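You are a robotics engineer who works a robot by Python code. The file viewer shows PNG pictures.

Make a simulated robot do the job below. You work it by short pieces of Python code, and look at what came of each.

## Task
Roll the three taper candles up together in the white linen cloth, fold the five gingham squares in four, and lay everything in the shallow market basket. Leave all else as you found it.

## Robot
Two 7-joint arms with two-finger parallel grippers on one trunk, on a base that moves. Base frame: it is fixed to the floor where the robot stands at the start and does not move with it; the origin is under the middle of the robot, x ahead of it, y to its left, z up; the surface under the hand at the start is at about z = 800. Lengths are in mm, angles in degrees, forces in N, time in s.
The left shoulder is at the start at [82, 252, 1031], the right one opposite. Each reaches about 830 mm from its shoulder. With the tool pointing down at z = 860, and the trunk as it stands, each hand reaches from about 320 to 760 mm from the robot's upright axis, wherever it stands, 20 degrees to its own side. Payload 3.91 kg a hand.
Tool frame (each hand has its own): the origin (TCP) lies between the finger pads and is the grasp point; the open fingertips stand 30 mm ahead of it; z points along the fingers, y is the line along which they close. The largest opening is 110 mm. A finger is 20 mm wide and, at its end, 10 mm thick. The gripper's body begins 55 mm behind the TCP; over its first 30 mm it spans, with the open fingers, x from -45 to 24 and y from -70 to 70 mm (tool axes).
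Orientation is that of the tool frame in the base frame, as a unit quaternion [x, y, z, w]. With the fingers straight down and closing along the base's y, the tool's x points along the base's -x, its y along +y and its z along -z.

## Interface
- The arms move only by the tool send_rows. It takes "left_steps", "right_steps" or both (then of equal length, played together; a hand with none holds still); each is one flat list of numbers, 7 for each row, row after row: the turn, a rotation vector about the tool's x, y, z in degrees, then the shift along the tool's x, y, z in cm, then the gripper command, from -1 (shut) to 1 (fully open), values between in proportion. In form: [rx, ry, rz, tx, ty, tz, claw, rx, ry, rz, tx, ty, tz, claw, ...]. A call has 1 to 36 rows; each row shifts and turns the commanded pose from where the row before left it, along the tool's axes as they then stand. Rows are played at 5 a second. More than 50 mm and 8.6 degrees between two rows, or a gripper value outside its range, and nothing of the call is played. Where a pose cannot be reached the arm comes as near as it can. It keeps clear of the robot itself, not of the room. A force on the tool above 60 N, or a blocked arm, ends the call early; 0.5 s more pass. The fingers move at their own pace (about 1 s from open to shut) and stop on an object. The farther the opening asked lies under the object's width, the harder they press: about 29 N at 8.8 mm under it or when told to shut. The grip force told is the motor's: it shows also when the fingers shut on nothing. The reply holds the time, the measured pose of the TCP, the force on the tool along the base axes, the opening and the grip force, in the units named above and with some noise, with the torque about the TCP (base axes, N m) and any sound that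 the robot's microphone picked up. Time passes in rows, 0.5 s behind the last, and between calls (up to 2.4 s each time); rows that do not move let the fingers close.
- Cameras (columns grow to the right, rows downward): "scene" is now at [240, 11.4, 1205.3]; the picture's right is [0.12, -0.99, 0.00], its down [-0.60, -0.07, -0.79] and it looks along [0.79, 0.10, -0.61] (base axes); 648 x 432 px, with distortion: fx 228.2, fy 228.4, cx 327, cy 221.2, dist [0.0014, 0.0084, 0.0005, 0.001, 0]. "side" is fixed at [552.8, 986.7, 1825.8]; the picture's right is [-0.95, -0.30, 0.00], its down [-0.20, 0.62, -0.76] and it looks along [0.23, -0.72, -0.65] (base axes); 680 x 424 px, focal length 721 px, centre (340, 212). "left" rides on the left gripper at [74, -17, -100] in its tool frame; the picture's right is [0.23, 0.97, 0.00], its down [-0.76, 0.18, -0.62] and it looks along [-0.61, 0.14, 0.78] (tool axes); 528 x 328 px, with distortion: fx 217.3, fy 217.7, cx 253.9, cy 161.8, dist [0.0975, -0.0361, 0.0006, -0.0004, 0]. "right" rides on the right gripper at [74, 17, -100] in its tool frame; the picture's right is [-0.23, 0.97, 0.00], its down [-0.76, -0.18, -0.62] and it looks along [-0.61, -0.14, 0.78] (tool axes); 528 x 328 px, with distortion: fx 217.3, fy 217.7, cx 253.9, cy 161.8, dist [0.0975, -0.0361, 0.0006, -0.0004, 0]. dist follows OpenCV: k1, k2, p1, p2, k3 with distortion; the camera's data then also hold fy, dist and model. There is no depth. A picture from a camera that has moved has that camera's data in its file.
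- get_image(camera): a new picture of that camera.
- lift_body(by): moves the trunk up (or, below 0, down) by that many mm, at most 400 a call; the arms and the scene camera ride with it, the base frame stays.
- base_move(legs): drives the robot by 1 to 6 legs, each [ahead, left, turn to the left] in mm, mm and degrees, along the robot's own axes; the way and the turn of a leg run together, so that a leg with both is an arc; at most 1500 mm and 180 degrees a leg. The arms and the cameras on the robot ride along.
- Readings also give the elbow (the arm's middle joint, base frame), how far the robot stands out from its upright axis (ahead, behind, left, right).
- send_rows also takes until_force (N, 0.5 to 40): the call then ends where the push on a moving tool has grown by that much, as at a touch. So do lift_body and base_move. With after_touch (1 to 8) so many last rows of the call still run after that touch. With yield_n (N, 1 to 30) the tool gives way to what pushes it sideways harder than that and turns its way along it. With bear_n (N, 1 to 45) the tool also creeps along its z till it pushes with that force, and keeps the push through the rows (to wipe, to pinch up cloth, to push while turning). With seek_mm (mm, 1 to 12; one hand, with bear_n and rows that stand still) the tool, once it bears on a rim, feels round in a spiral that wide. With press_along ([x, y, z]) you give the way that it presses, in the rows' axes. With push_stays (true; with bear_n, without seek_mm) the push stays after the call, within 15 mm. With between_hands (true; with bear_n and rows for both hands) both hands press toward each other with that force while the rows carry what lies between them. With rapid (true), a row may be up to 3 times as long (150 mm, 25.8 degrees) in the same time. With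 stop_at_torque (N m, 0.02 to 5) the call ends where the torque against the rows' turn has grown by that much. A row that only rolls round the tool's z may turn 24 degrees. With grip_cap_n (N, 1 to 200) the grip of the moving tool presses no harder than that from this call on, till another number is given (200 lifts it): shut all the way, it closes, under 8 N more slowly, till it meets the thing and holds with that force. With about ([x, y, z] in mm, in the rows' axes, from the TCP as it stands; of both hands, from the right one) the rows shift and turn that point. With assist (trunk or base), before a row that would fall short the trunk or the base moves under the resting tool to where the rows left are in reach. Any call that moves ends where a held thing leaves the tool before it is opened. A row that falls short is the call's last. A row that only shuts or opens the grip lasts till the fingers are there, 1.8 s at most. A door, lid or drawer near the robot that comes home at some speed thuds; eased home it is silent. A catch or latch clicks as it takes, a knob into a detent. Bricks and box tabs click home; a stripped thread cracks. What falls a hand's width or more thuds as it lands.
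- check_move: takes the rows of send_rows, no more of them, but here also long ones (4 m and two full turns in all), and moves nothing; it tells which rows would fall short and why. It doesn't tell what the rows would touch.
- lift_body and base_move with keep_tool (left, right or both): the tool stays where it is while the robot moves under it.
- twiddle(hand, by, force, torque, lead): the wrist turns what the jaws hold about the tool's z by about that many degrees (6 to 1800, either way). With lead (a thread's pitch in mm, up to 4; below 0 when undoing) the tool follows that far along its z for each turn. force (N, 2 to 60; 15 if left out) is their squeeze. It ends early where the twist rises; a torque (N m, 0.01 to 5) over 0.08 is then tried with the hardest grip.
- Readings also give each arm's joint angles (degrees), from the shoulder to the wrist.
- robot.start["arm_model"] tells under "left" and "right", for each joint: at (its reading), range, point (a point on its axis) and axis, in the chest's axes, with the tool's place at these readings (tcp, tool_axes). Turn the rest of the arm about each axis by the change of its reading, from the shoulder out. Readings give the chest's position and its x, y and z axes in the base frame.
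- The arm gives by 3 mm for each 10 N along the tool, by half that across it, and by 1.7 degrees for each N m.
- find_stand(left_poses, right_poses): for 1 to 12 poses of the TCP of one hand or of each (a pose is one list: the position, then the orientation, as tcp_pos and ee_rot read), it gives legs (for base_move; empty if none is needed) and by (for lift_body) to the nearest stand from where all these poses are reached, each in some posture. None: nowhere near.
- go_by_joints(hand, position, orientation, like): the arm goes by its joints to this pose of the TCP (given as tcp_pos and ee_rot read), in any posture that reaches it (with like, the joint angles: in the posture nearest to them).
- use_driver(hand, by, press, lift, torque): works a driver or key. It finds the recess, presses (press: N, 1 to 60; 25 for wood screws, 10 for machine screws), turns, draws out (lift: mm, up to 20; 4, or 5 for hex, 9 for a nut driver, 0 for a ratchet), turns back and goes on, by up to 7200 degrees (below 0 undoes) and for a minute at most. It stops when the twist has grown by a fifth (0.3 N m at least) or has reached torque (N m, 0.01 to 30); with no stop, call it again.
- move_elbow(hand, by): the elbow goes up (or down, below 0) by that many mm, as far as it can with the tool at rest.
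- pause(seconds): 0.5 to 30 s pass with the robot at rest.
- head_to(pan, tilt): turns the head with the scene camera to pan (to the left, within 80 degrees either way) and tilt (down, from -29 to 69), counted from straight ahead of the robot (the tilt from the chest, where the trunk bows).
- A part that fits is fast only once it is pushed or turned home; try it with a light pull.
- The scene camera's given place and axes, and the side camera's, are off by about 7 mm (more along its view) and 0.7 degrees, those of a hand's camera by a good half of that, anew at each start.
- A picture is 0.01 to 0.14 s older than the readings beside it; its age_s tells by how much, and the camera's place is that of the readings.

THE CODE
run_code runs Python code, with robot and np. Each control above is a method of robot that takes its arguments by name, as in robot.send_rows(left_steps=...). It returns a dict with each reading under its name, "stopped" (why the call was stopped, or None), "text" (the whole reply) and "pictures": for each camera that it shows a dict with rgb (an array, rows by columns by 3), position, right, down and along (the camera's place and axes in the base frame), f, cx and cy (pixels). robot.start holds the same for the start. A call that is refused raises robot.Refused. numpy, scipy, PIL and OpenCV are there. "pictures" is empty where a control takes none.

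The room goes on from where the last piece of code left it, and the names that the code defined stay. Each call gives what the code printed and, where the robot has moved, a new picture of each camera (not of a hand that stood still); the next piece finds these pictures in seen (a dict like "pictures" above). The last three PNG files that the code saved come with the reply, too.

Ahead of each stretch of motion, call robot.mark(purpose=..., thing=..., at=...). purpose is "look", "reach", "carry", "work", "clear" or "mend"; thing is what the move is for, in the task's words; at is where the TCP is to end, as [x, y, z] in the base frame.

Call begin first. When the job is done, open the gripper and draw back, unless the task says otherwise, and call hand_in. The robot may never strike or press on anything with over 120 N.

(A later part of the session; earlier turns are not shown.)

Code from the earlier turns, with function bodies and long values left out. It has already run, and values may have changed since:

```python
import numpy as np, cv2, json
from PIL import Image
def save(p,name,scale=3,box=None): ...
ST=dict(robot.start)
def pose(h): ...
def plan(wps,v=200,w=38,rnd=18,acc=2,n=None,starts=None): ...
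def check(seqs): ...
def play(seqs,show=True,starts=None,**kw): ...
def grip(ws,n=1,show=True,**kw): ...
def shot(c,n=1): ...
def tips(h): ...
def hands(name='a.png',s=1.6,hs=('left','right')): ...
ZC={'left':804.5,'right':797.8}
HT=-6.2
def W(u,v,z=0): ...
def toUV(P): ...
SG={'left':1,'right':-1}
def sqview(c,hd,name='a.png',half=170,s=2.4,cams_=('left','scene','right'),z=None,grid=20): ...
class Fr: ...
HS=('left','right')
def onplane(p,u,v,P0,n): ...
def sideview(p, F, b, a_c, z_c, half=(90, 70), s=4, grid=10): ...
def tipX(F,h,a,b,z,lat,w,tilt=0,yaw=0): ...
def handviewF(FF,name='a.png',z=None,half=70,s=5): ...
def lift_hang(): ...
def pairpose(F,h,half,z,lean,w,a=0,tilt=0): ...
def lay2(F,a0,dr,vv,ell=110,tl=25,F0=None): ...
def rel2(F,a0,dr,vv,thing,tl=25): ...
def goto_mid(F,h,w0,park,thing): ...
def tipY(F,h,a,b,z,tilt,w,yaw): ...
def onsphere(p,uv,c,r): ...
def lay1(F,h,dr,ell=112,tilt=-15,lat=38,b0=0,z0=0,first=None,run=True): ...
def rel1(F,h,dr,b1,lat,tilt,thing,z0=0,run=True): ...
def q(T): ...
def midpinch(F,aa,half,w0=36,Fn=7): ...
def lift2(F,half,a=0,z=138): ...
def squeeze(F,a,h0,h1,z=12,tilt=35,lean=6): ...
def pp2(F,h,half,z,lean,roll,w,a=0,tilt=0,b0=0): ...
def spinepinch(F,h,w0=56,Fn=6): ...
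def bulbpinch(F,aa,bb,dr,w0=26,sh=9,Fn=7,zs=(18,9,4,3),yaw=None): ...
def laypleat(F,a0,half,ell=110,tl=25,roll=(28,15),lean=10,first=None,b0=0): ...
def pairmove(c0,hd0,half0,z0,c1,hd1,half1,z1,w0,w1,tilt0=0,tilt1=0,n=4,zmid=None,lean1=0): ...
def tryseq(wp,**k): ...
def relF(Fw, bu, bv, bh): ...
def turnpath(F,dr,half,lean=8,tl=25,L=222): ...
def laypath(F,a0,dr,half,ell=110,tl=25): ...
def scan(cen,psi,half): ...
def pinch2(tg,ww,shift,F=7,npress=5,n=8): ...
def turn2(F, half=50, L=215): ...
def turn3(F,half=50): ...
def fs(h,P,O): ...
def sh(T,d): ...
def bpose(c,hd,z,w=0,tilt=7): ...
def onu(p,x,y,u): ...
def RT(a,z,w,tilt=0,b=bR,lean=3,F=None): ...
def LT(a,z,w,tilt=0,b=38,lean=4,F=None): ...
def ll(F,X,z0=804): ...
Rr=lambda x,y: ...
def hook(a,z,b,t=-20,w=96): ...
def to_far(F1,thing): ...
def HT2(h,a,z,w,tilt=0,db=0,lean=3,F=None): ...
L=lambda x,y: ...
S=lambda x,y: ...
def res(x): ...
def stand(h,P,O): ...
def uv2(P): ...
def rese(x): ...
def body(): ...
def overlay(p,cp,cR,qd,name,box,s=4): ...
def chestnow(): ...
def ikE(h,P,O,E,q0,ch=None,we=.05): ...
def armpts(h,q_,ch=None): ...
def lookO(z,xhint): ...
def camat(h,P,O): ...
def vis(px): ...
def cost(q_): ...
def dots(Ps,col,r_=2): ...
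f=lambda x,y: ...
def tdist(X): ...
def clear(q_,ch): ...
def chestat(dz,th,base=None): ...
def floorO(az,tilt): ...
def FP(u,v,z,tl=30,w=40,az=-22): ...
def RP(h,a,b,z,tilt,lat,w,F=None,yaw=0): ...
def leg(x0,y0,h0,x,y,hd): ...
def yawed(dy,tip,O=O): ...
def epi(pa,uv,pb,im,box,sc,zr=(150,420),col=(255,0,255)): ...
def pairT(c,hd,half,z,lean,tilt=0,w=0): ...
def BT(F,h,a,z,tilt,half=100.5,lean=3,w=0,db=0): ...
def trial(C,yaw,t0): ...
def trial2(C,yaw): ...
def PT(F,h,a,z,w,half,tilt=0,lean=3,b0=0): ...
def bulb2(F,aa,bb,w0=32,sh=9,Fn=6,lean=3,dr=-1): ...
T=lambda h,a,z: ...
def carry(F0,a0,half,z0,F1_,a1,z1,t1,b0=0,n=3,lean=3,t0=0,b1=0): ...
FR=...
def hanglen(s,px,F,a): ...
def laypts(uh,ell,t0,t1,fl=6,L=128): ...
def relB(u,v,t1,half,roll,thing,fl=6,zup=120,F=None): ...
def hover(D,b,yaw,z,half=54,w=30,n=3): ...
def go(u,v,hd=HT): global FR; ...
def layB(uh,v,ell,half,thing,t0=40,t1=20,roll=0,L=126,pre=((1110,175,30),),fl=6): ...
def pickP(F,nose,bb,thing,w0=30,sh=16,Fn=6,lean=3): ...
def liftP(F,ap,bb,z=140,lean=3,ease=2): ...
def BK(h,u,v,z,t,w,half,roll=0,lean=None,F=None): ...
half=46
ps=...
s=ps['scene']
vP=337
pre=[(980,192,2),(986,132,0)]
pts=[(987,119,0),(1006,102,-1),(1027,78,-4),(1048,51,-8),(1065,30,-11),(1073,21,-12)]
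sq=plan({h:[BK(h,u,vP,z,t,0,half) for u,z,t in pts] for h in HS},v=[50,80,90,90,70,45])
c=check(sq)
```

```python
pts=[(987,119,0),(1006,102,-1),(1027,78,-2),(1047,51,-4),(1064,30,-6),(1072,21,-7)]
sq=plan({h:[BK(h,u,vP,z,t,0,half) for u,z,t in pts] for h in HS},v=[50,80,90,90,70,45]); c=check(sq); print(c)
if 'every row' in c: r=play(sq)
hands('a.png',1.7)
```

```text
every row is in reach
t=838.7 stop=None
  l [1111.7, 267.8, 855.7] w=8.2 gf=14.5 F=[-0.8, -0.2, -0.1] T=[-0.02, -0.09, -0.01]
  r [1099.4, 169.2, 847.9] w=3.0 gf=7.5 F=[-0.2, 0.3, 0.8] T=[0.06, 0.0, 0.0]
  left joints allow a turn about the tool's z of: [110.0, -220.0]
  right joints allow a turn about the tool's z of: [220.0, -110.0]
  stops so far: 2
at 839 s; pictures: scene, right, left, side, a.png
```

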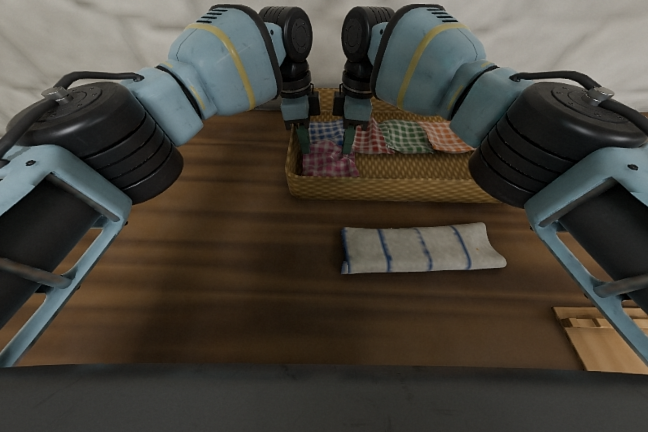

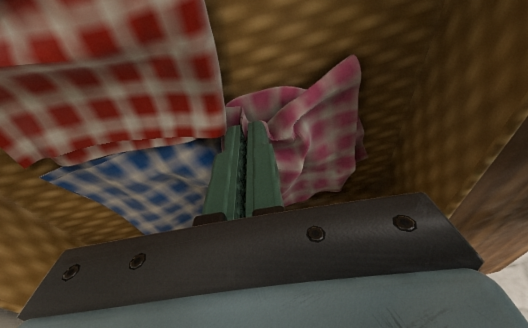

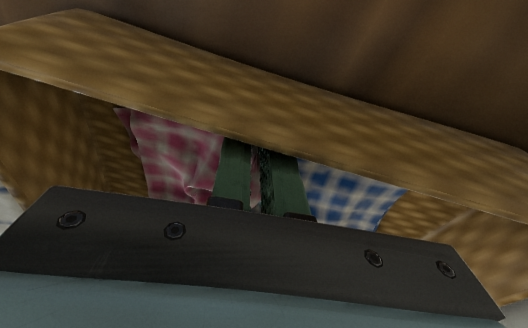

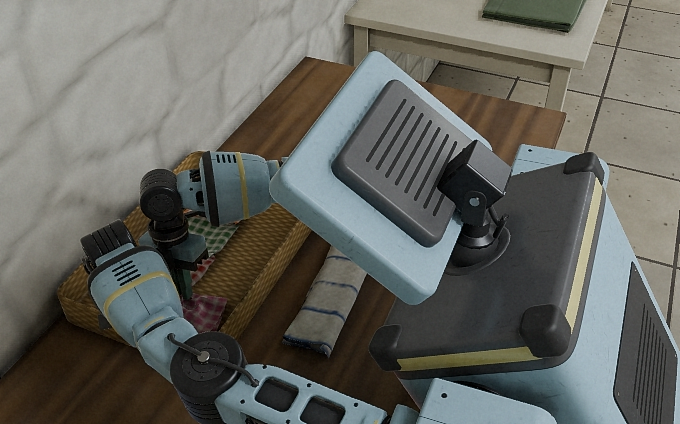

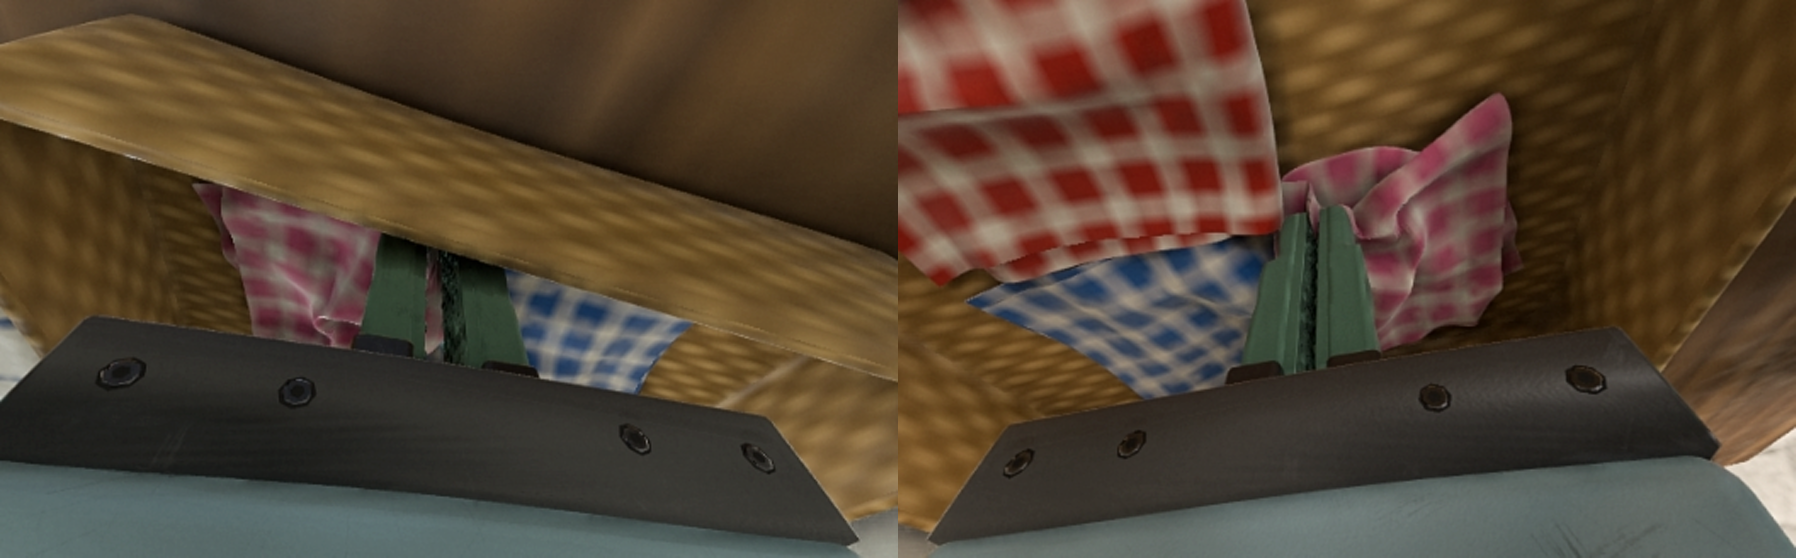

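```python
rr=shot('right',6); l=shot('left',6); s=shot('scene',6)
a=cv2.resize(np.clip(l['rgb'][85:220,100:270].astype(float)*2,0,255).astype(np.uint8),None,fx=5.5,fy=5.5,interpolation=cv2.INTER_CUBIC)
b=cv2.resize(np.clip(rr['rgb'][45:215,210:385].astype(float)*2,0,255).astype(np.uint8),None,fx=5.5,fy=5.5,interpolation=cv2.INTER_CUBIC)
a=np.vstack([a,np.zeros((b.shape[0]-a.shape[0],a.shape[1],3),np.uint8)])
Image.fromarray(np.hstack([a,b])).save('a.png')
save(np.clip(s['rgb']*1.8,0,255).astype(np.uint8),'s.png',12,(285,115,385,190))
```

```text
at 839 s; pictures: a.png, s.png
```

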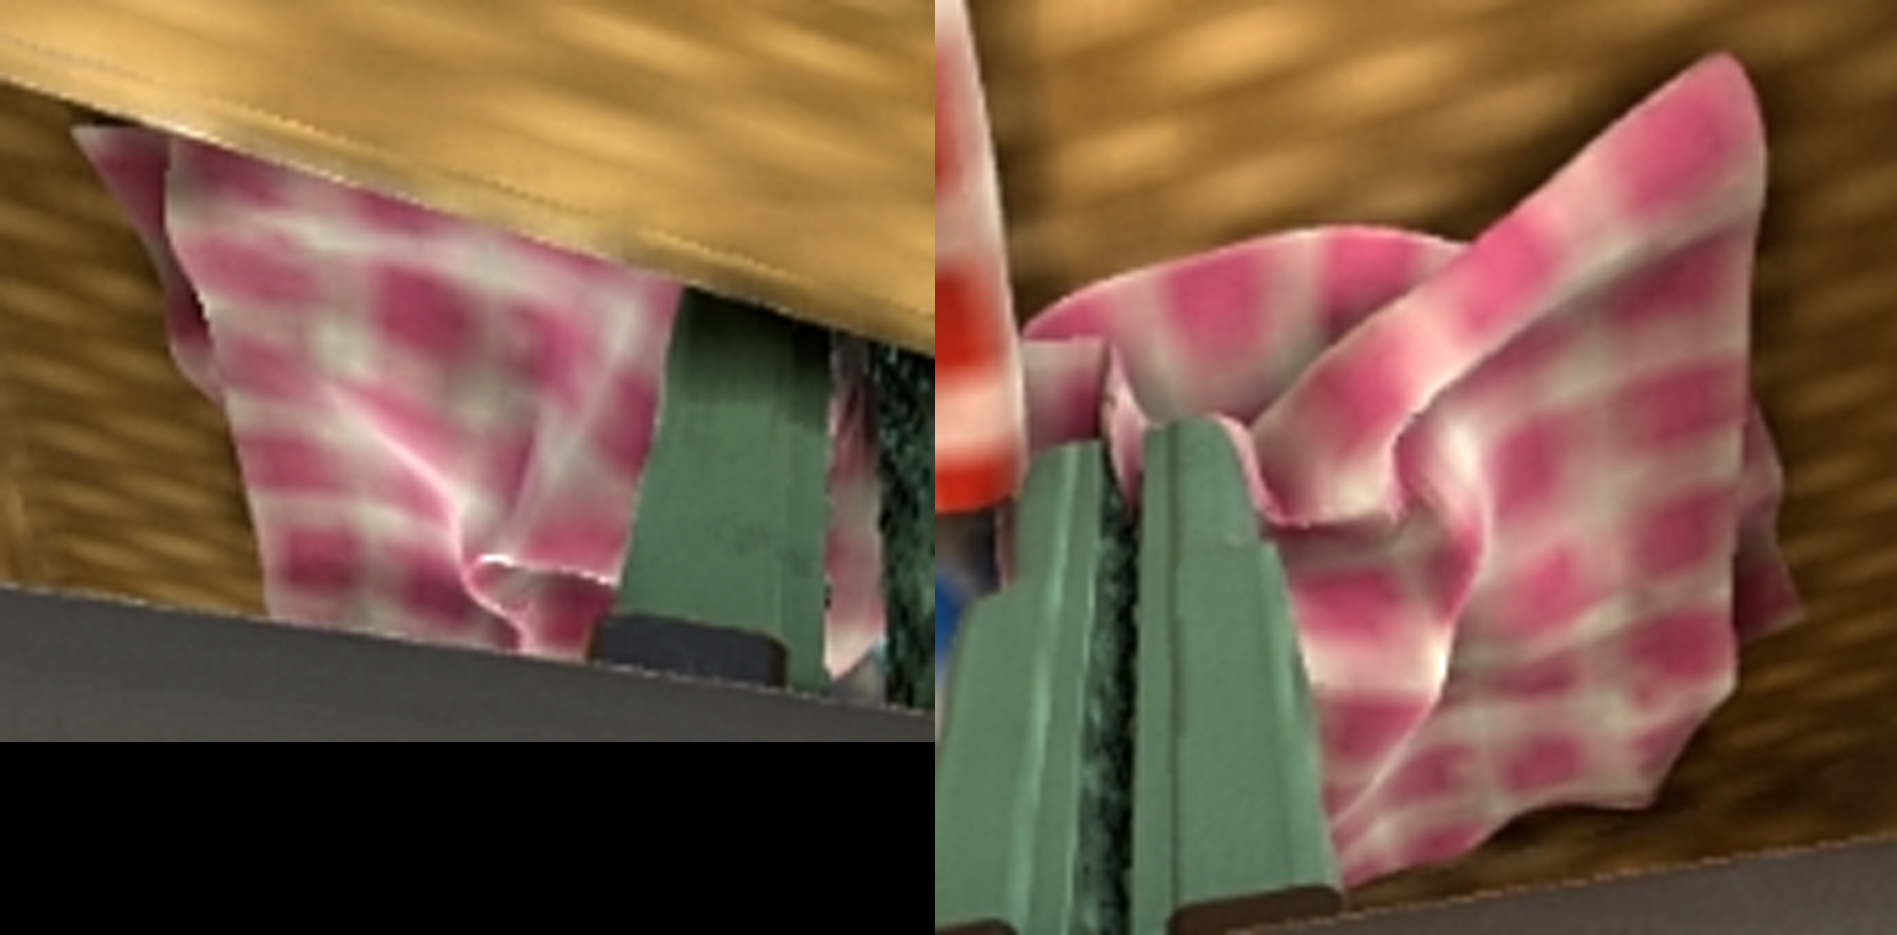

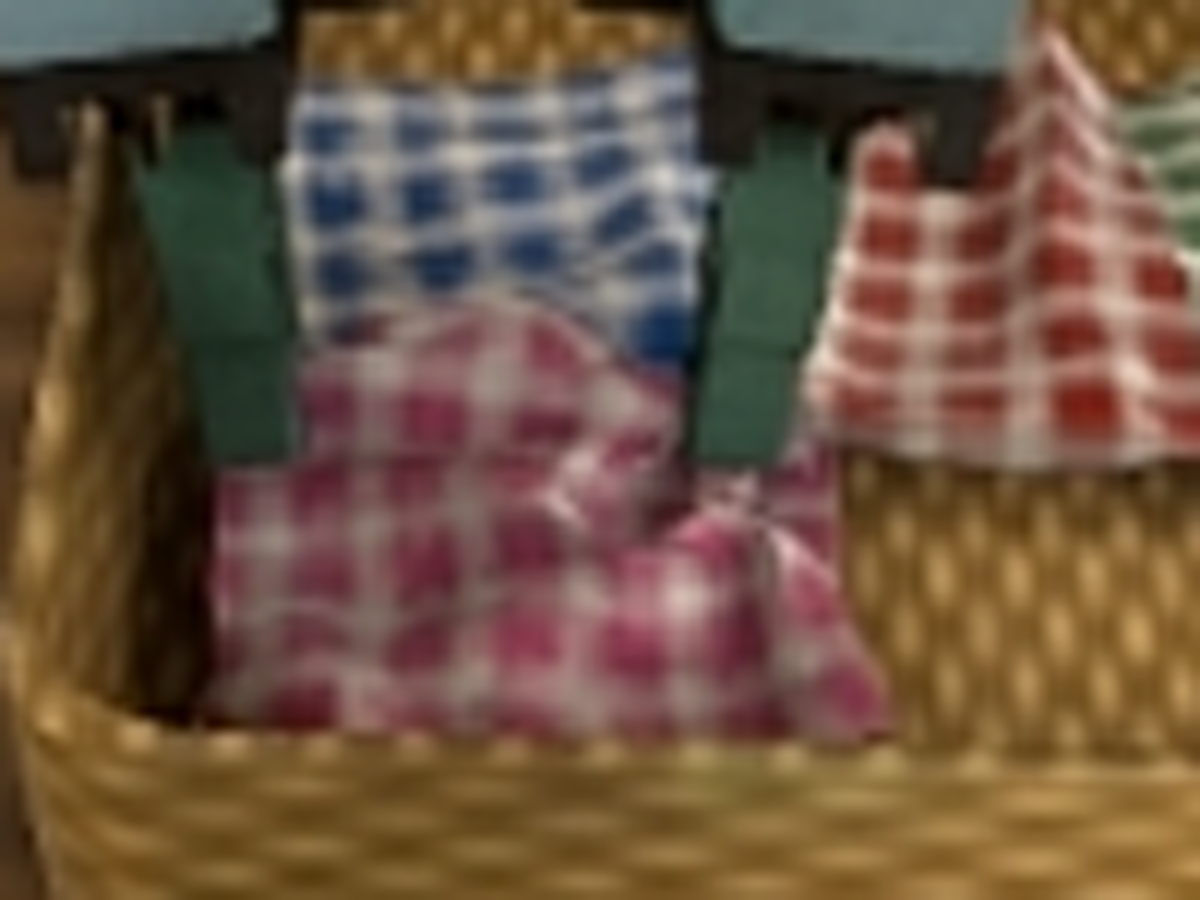

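```python
rows=[(1077,24,-6,0),(1082,28,-4,0),(1085,30,-3,0),(1085,30,-3,16),(1086,33,-3,25),(1087,40,-2,29),(1086,54,0,30),(1080,80,3,30),(1066,124,6,30)]
sq={h:[BK(h,u,vP,z,t,w,half+(1.5 if z>50 else 0)) for u,z,t,w in rows] for h in HS}; c=check(sq); print(c)
if 'every row' in c:
    robot.mark(purpose='clear',thing='pink gingham square',at=sq['right'][-1][0].round().tolist())
    r=play(sq)
    ps=sqview(W(1040,335),HT,'a.png',half=(110,100),s=3.1,z={'left':816,'right':810,'scene':815})
    hands('b.png',1.8)
```

```text
every row is in reach
t=841.4 stop=None
  l [1098.9, 270.7, 957.6] w=29.1 gf=0.1 F=[-0.7, 0.1, -0.3] T=[-0.02, -0.12, 0.0]
  r [1089.2, 170.1, 951.0] w=29.1 gf=0.1 F=[0.2, 0.0, -0.1] T=[0.02, 0.04, 0.0]
  left joints allow a turn about the tool's z of: [130.0, -210.0]
  right joints allow a turn about the tool's z of: [210.0, -130.0]
  stops so far: 2
at 841 s; pictures: scene, right, left, side, a.png, b.png
```

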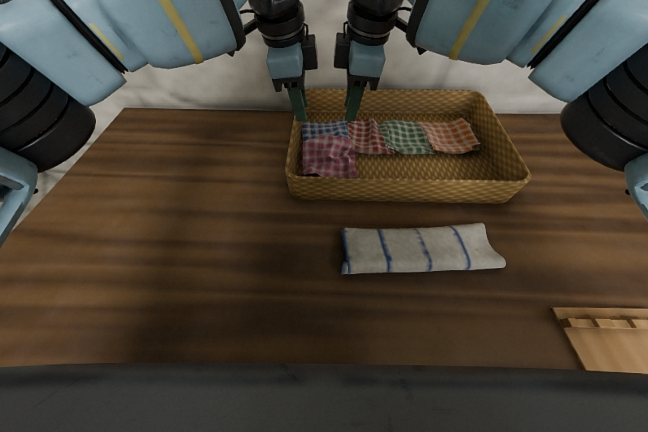

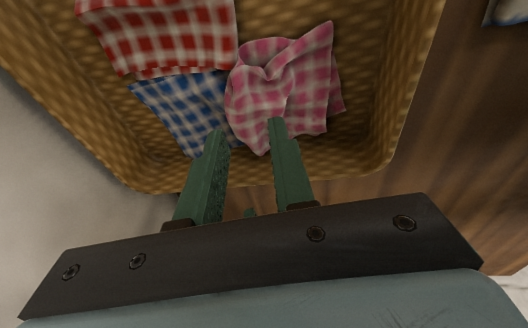

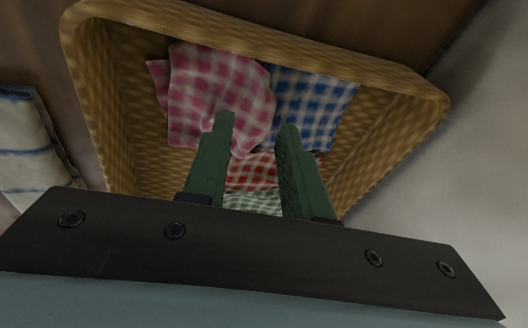

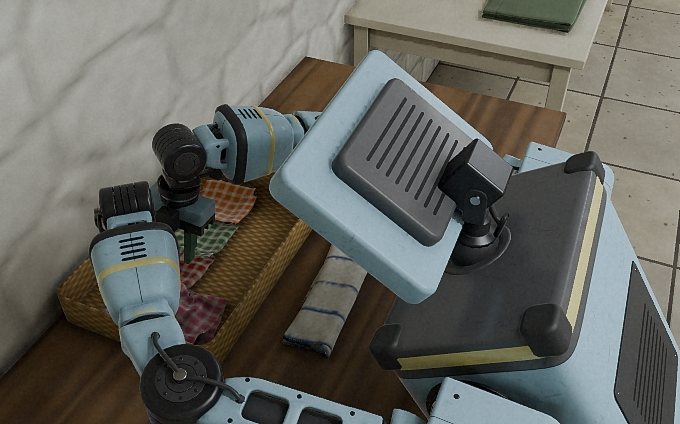

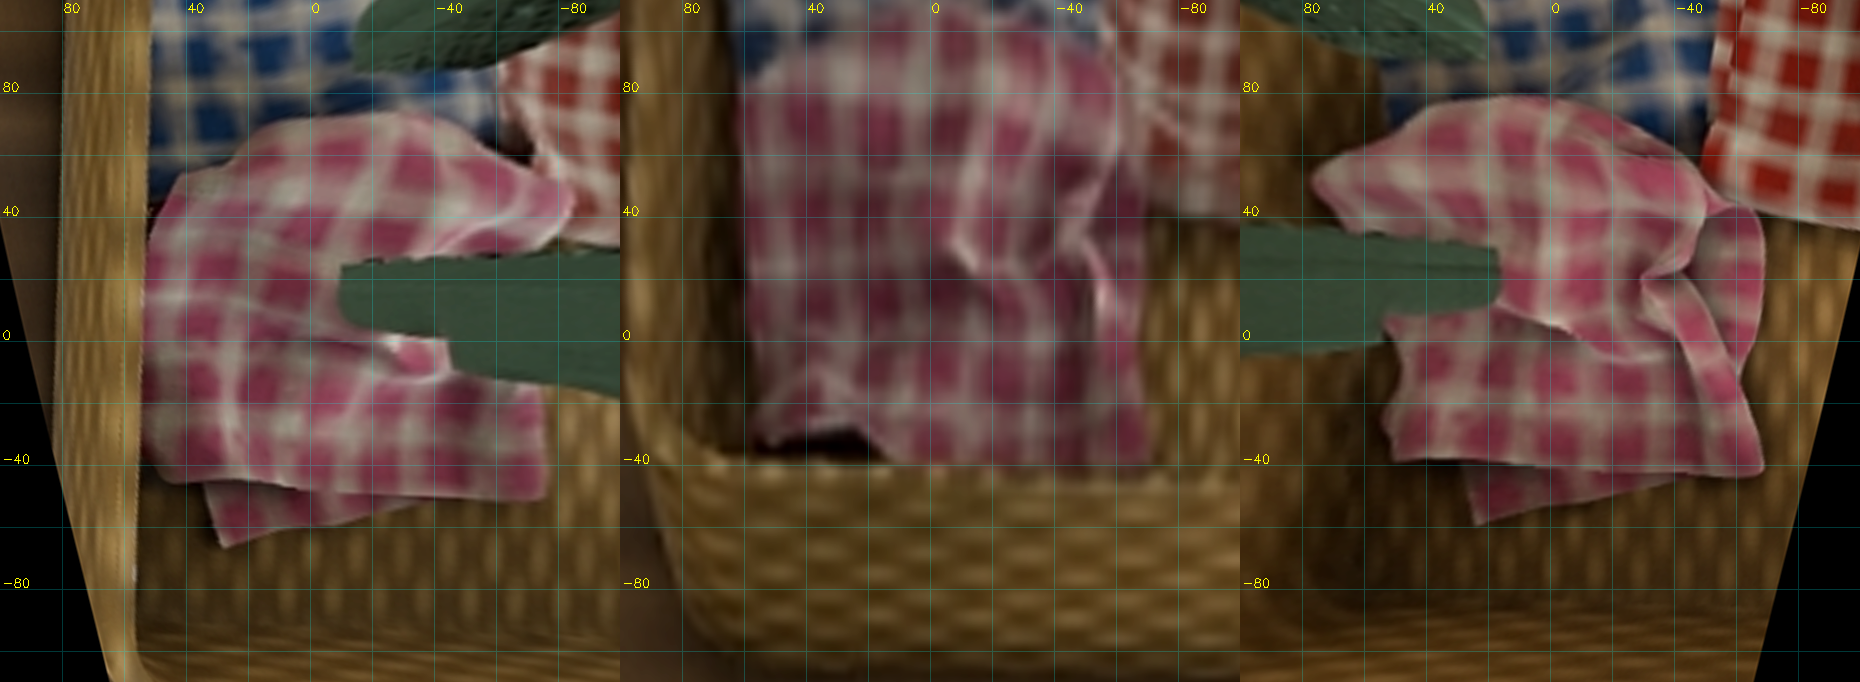

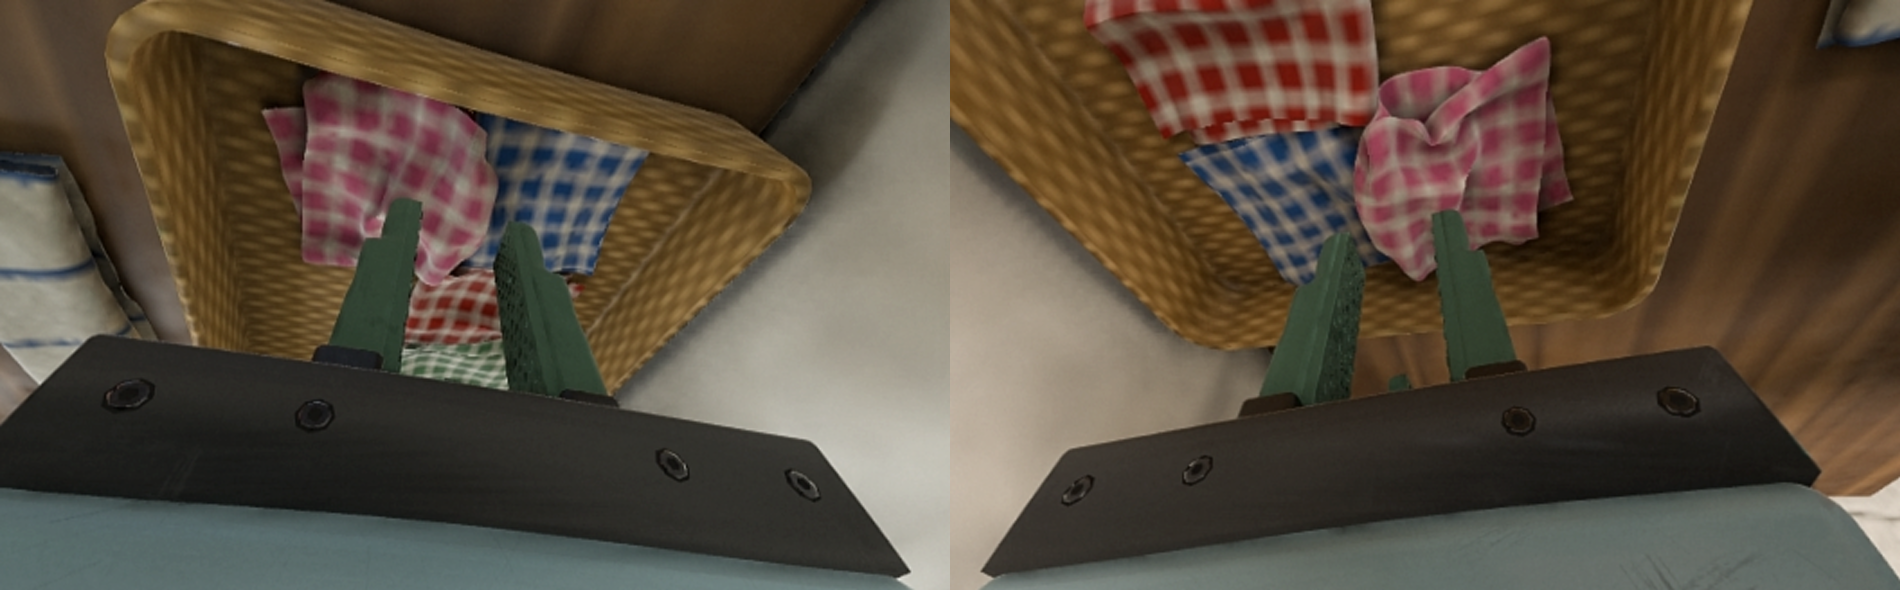

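```python
FS=Fr(W(1040,335),HT); bS={'left':39,'right':-47}; aS={'left':-32,'right':-27}
def SM(h,w,z,tl=7,da=0):
    k=w/2+5; return pp2(FS,h,0,z+k*np.sin(np.radians(tl)),9,0,w,a=aS[h]+da+k*np.cos(np.radians(tl)),tilt=tl,b0=bS[h])
sq=plan({h:[SM(h,4,70,da=10),SM(h,4,30),SM(h,4,16)] for h in HS},v=[110,90,50]); 
full={h:sq[h]+[SM(h,w,9) for w in(4,40,84)] for h in HS}; c=check(full); print(c)
robot.mark(purpose='mend',thing='pink gingham square (stroke the fold flat)',at=SM('right',84,9)[0].round().tolist())
if 'every row' in c:
    r=play(sq,show=False)
    r=play({h:[SM(h,4,16)]*6 for h in HS},starts={h:SM(h,4,16)[:2] for h in HS},bear_n=3)
    for h in HS: P,O=pose(h); print(ll(FS,P+O[:,2]*30,ZC[h]))
    hands('a.png',1.7)
```

```text
every row is in reach
t=845.0 stop=None
  l [1046.1, 265.6, 845.6] w=4.2 gf=0.2 F=[-0.8, 1.3, 3.8] T=[-0.02, -0.08, 0.01]
  r [1040.5, 172.4, 838.3] w=4.0 gf=0.0 F=[-0.2, 0.1, 0.0] T=[0.01, -0.02, -0.01]
  left_mean force: [-0.72, 0.38, 0.49]
  right_mean force: [-0.17, -0.06, 0.22]
  left joints allow a turn about the tool's z of: [140.0, -200.0]
  right joints allow a turn about the tool's z of: [200.0, -140.0]
  stops so far: 2
[-25.1  37.3  11.6]
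[-20.6 -46.6  11. ]
at 845 s; pictures: scene, right, left, side, a.png
```

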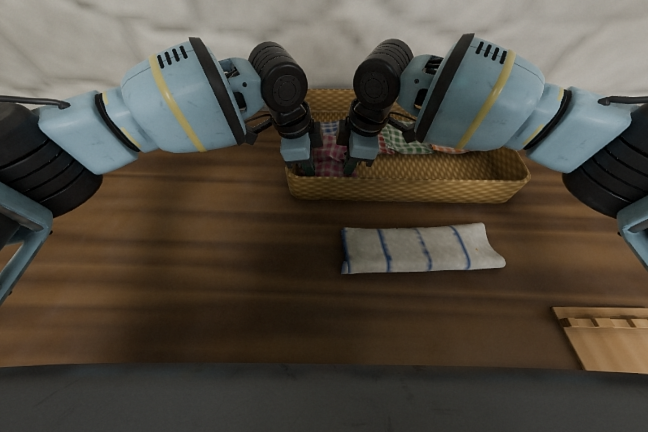

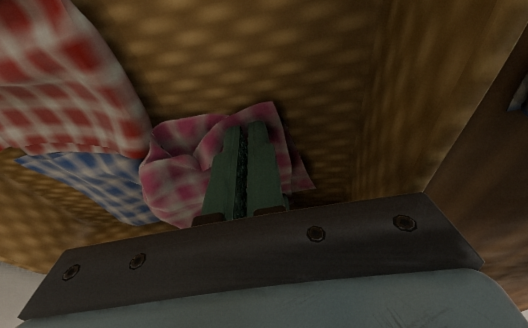

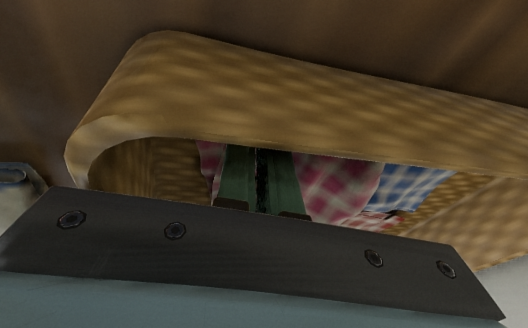

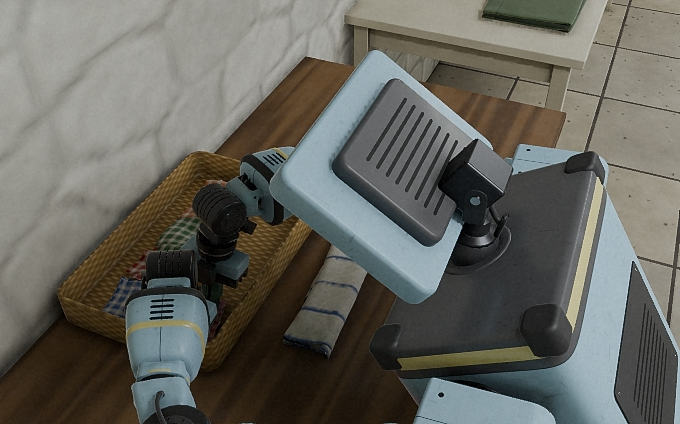

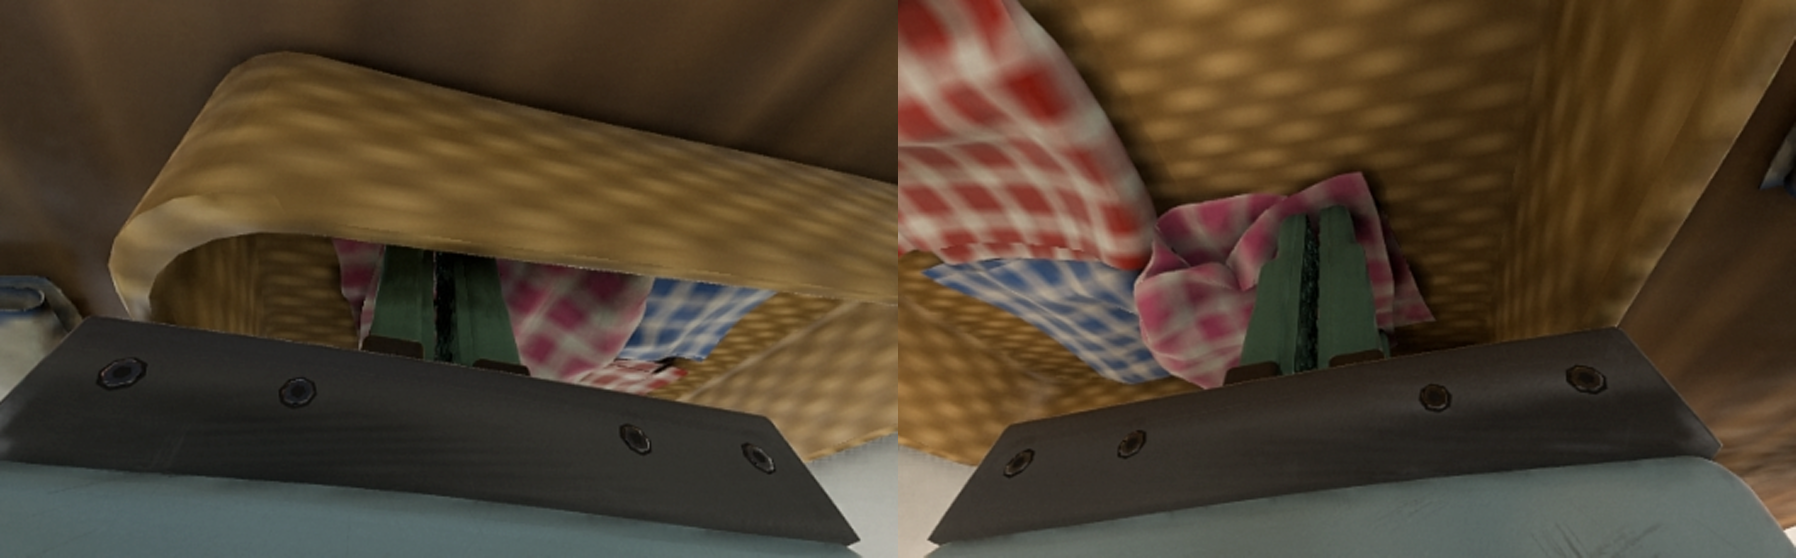

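```python
hands('a.png',1.8)
ps=sqview(W(1040,335),HT,'b.png',half=130,s=2.4,z={'left':815,'right':809,'scene':813,'side':813})
for h in HS:
    P,O=pose(h); print(h,toUV(P+O[:,2]*30).round(1),(P+O[:,2]*30)[2]-ZC[h],ST[h+'_wrist_force'])
```

```text
left [1014.9  372.3] 11.584641229230215 [-0.8, 1.3, 3.8]
right [1019.4  288.4] 10.978878404351349 [-0.2, 0.1, 0.0]
at 845 s; pictures: a.png, b.png
```

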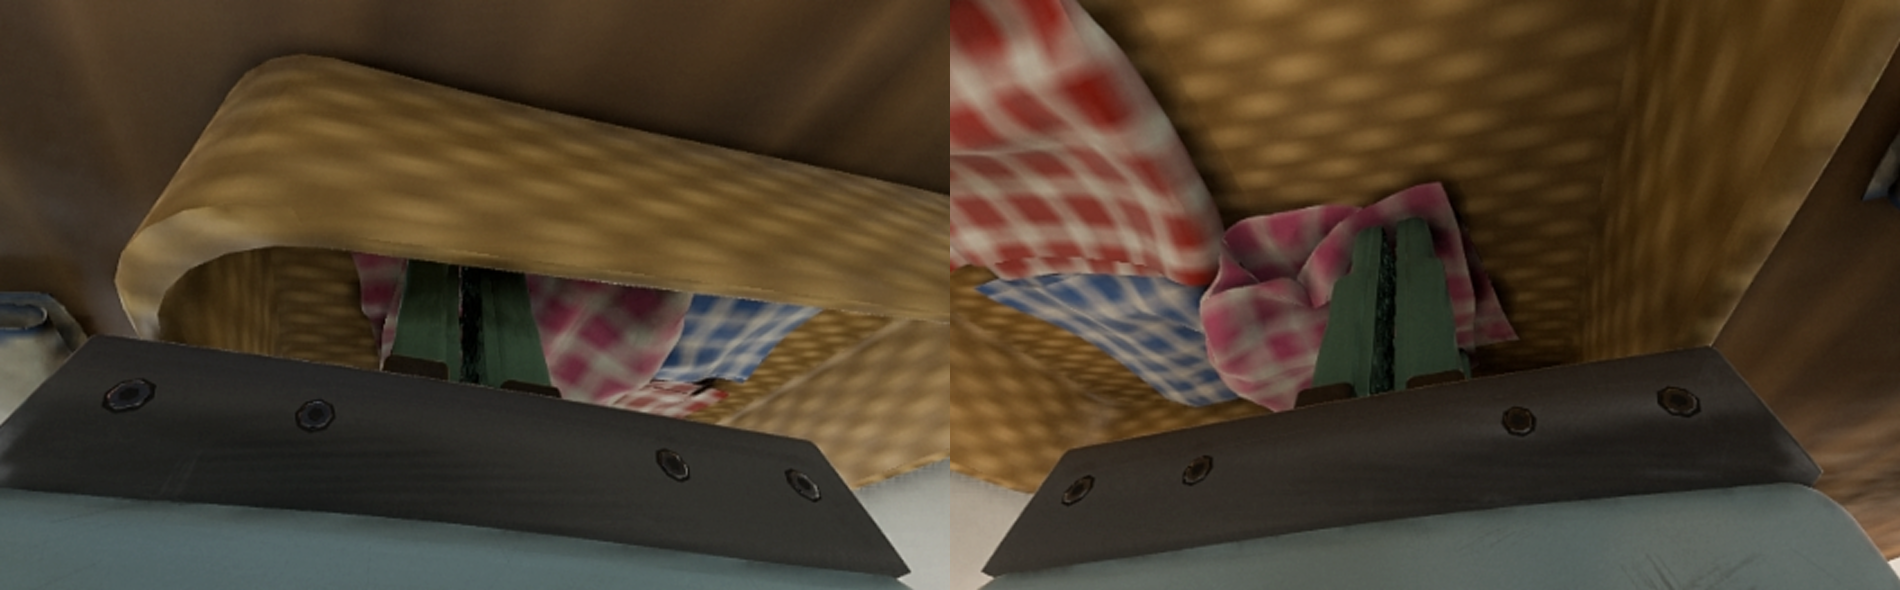

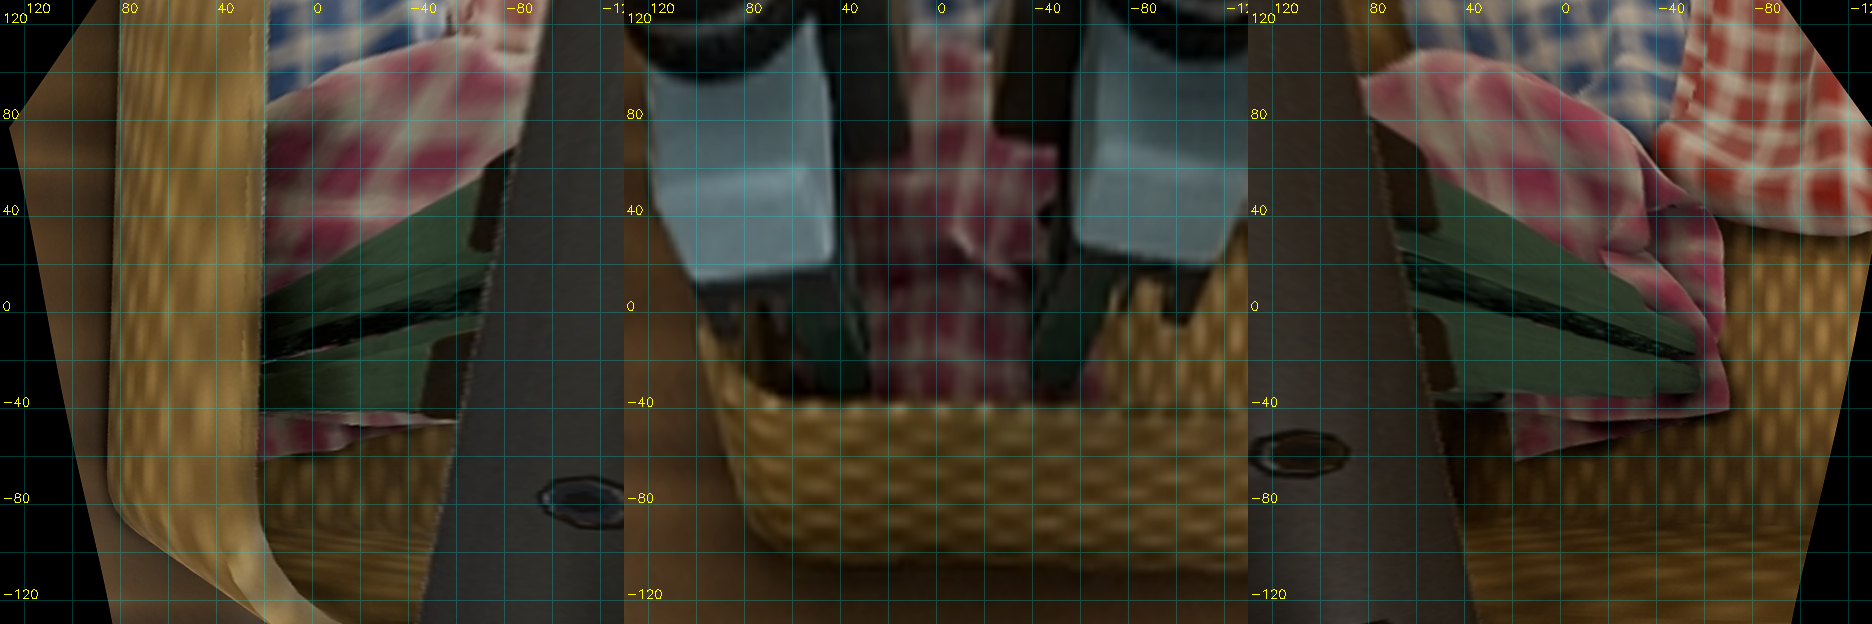

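```python
print(ST['left_ft_torque'],ST['right_ft_torque'])
robot.mark(purpose='work',thing='pink gingham square, smooth the fold flat',at=SM('right',84,9)[0].round().tolist())
r=grip({'left':4,'right':4},n=4,bear_n=3)
for h in HS:
    P,O=pose(h); print(h,toUV(P+O[:,2]*30).round(1),(P+O[:,2]*30)[2]-ZC[h],ST[h+'_wrist_force'])
```

```text
[-0.02, -0.08, 0.01] [0.01, -0.02, -0.01]
t=846.1 stop=None
  l [1045.9, 265.7, 845.5] w=4.0 gf=0.0 F=[-0.3, 1.0, 4.9] T=[-0.03, -0.08, 0.0]
  r [1041.0, 172.9, 837.1] w=4.0 gf=0.0 F=[0.0, -0.6, 1.9] T=[0.02, 0.02, 0.0]
  left_mean force: [-0.45, 0.88, 2.78]
  right_mean force: [-0.37, -0.45, 2.38]
  left joints allow a turn about the tool's z of: [140.0, -200.0]
  right joints allow a turn about the tool's z of: [200.0, -140.0]
  stops so far: 2
left [1014.6  372.5] 11.470225870636796 [-0.3, 1.0, 4.9]
right [1019.8  288.9] 9.767295061809932 [0.0, -0.6, 1.9]
at 846 s; pictures: scene, side
```

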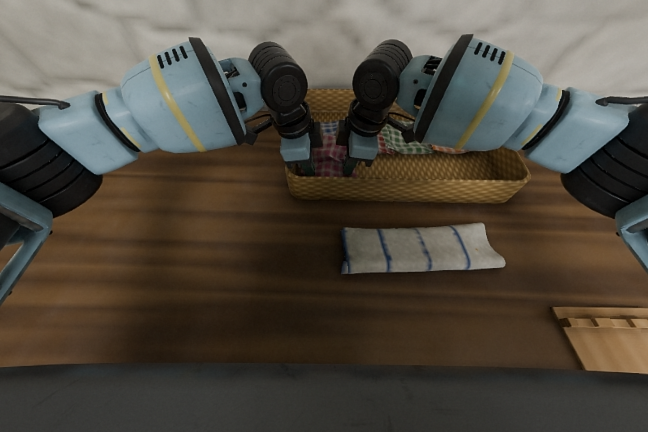

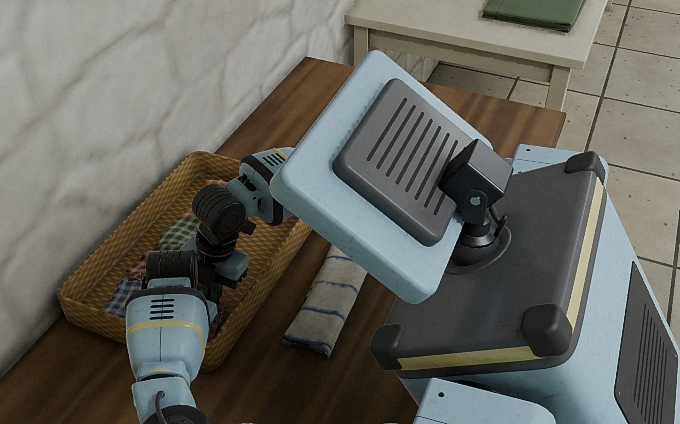

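```python
zS={'left':10.2,'right':8.3}
ws=[12,20,28,36,44,52,60,68,76,84,84]
sq={h:[SM(h,w,zS[h]) for w in ws] for h in HS}
c=check(sq); print(c[:200])
if 'every row' in c:
    play(sq)
    hands('a.png',1.8)
    ps=sqview(W(1040,335),HT,'b.png',half=130,s=2.4,z={'left':815,'right':809,'scene':813,'side':813})
```

```text
every row is in reach
t=848.7 stop=None
  l [1085.7, 263.5, 850.5] w=81.8 gf=0.0 F=[-1.5, 1.1, 4.1] T=[0.02, 0.11, -0.03]
  r [1079.6, 168.5, 841.7] w=84.5 gf=0.3 F=[-1.2, 0.0, 4.0] T=[0.0, 0.22, 0.0]
  left joints allow a turn about the tool's z of: [130.0, -210.0]
  right joints allow a turn about the tool's z of: [210.0, -130.0]
  stops so far: 2
at 849 s; pictures: scene, right, left, side, a.png, b.png
```

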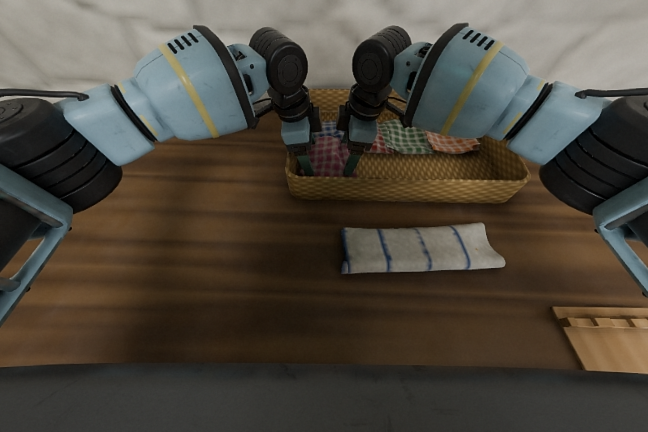

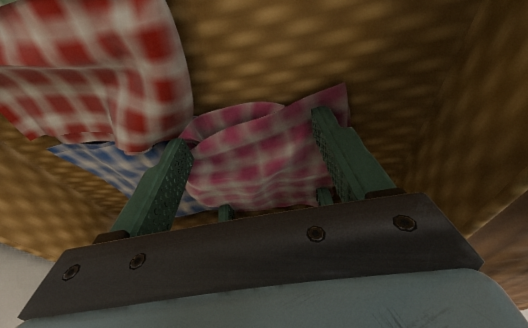

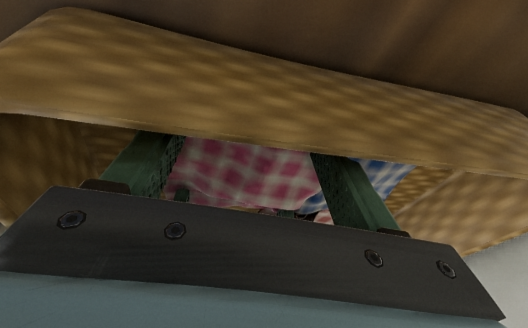

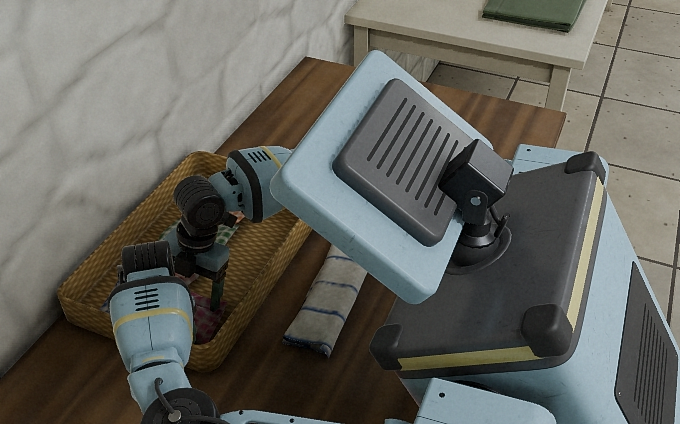

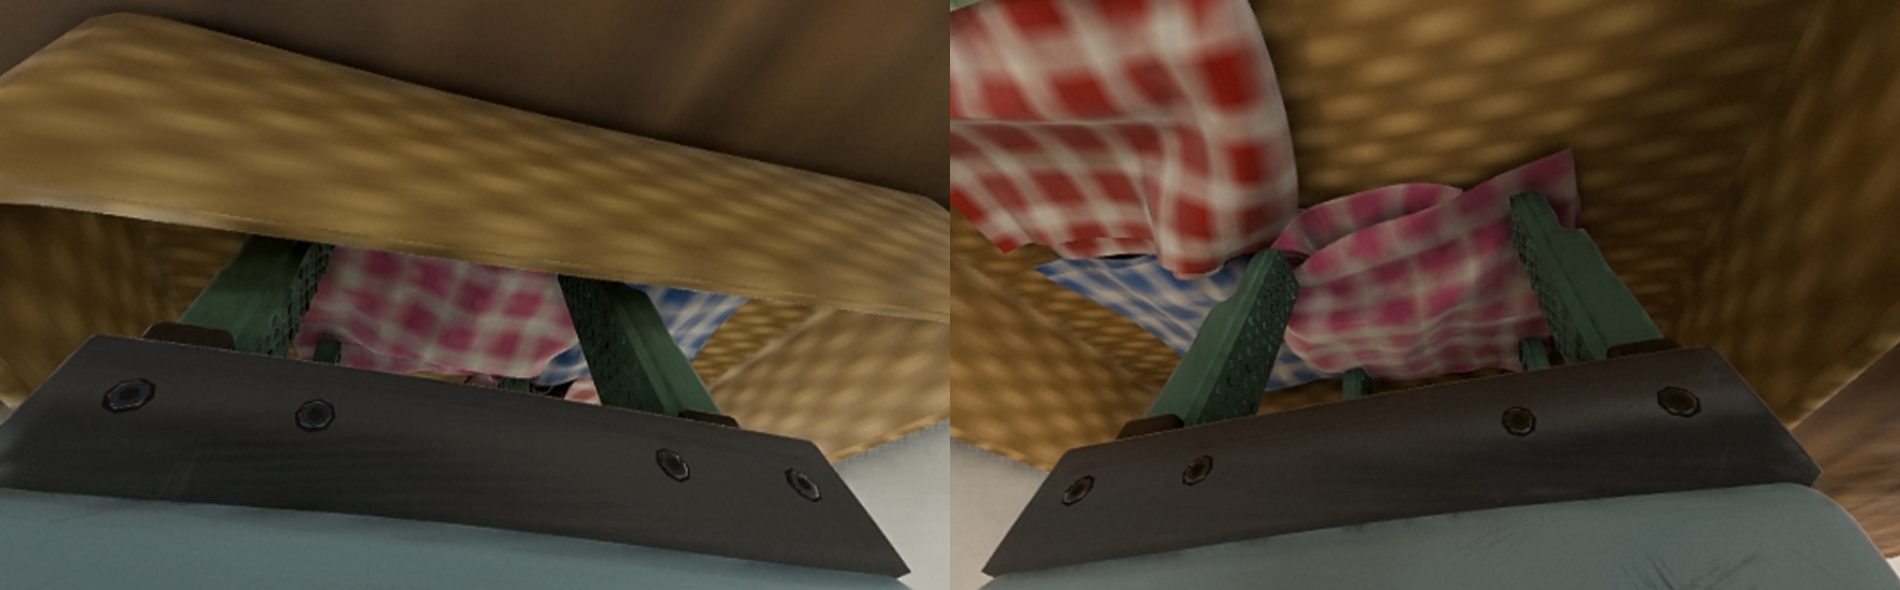

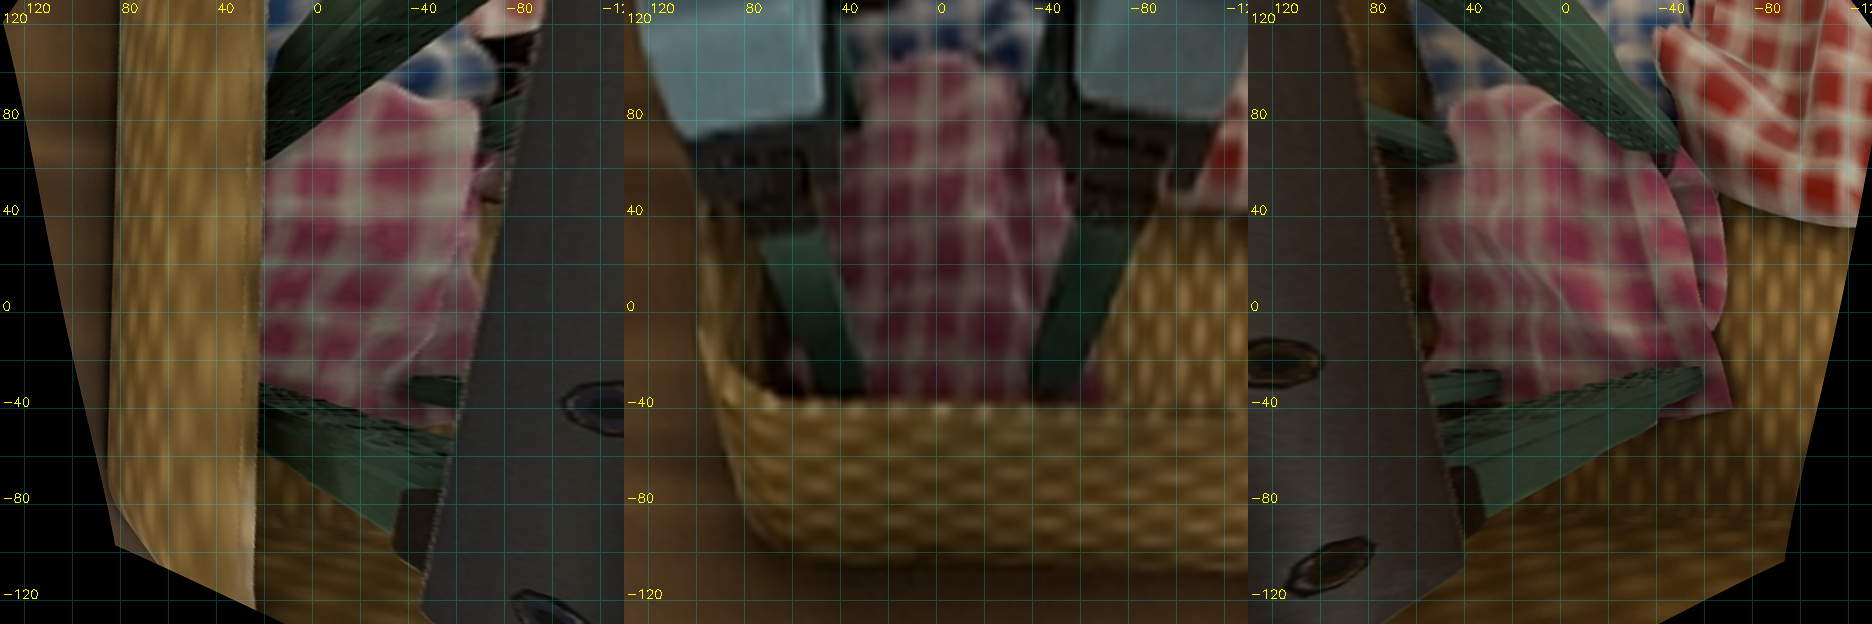

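```python
robot.mark(purpose='clear',thing='pink gingham square',at=SM('right',84,130)[0].round().tolist())
wp={h:[SM(h,84,22),SM(h,84,70),pp2(FS,h,0,135,7,0,84,a=0,tilt=7,b0=bS[h]+10*SG[h])] for h in HS}
sq=plan(wp,v=[50,120,150],rnd=20)
c=check(sq); print(c[:200])
if 'every row' in c:
    play(sq)
    hands('a.png',1.8)
    ps=sqview(W(1040,335),HT,'b.png',half=130,s=2.4,z={'left':815,'right':809,'scene':813,'side':813})
```

```text
every row is in reach
t=850.6 stop=None
  l [1072.5, 273.0, 967.1] w=84.6 gf=0.0 F=[-0.3, 0.1, -0.3] T=[-0.01, -0.05, -0.01]
  r [1060.4, 160.2, 961.4] w=84.3 gf=0.0 F=[0.1, 0.3, 0.0] T=[-0.03, 0.03, -0.01]
  left joints allow a turn about the tool's z of: [130.0, -200.0]
  right joints allow a turn about the tool's z of: [200.0, -130.0]
  stops so far: 2
at 851 s; pictures: scene, right, left, side, a.png, b.png
```

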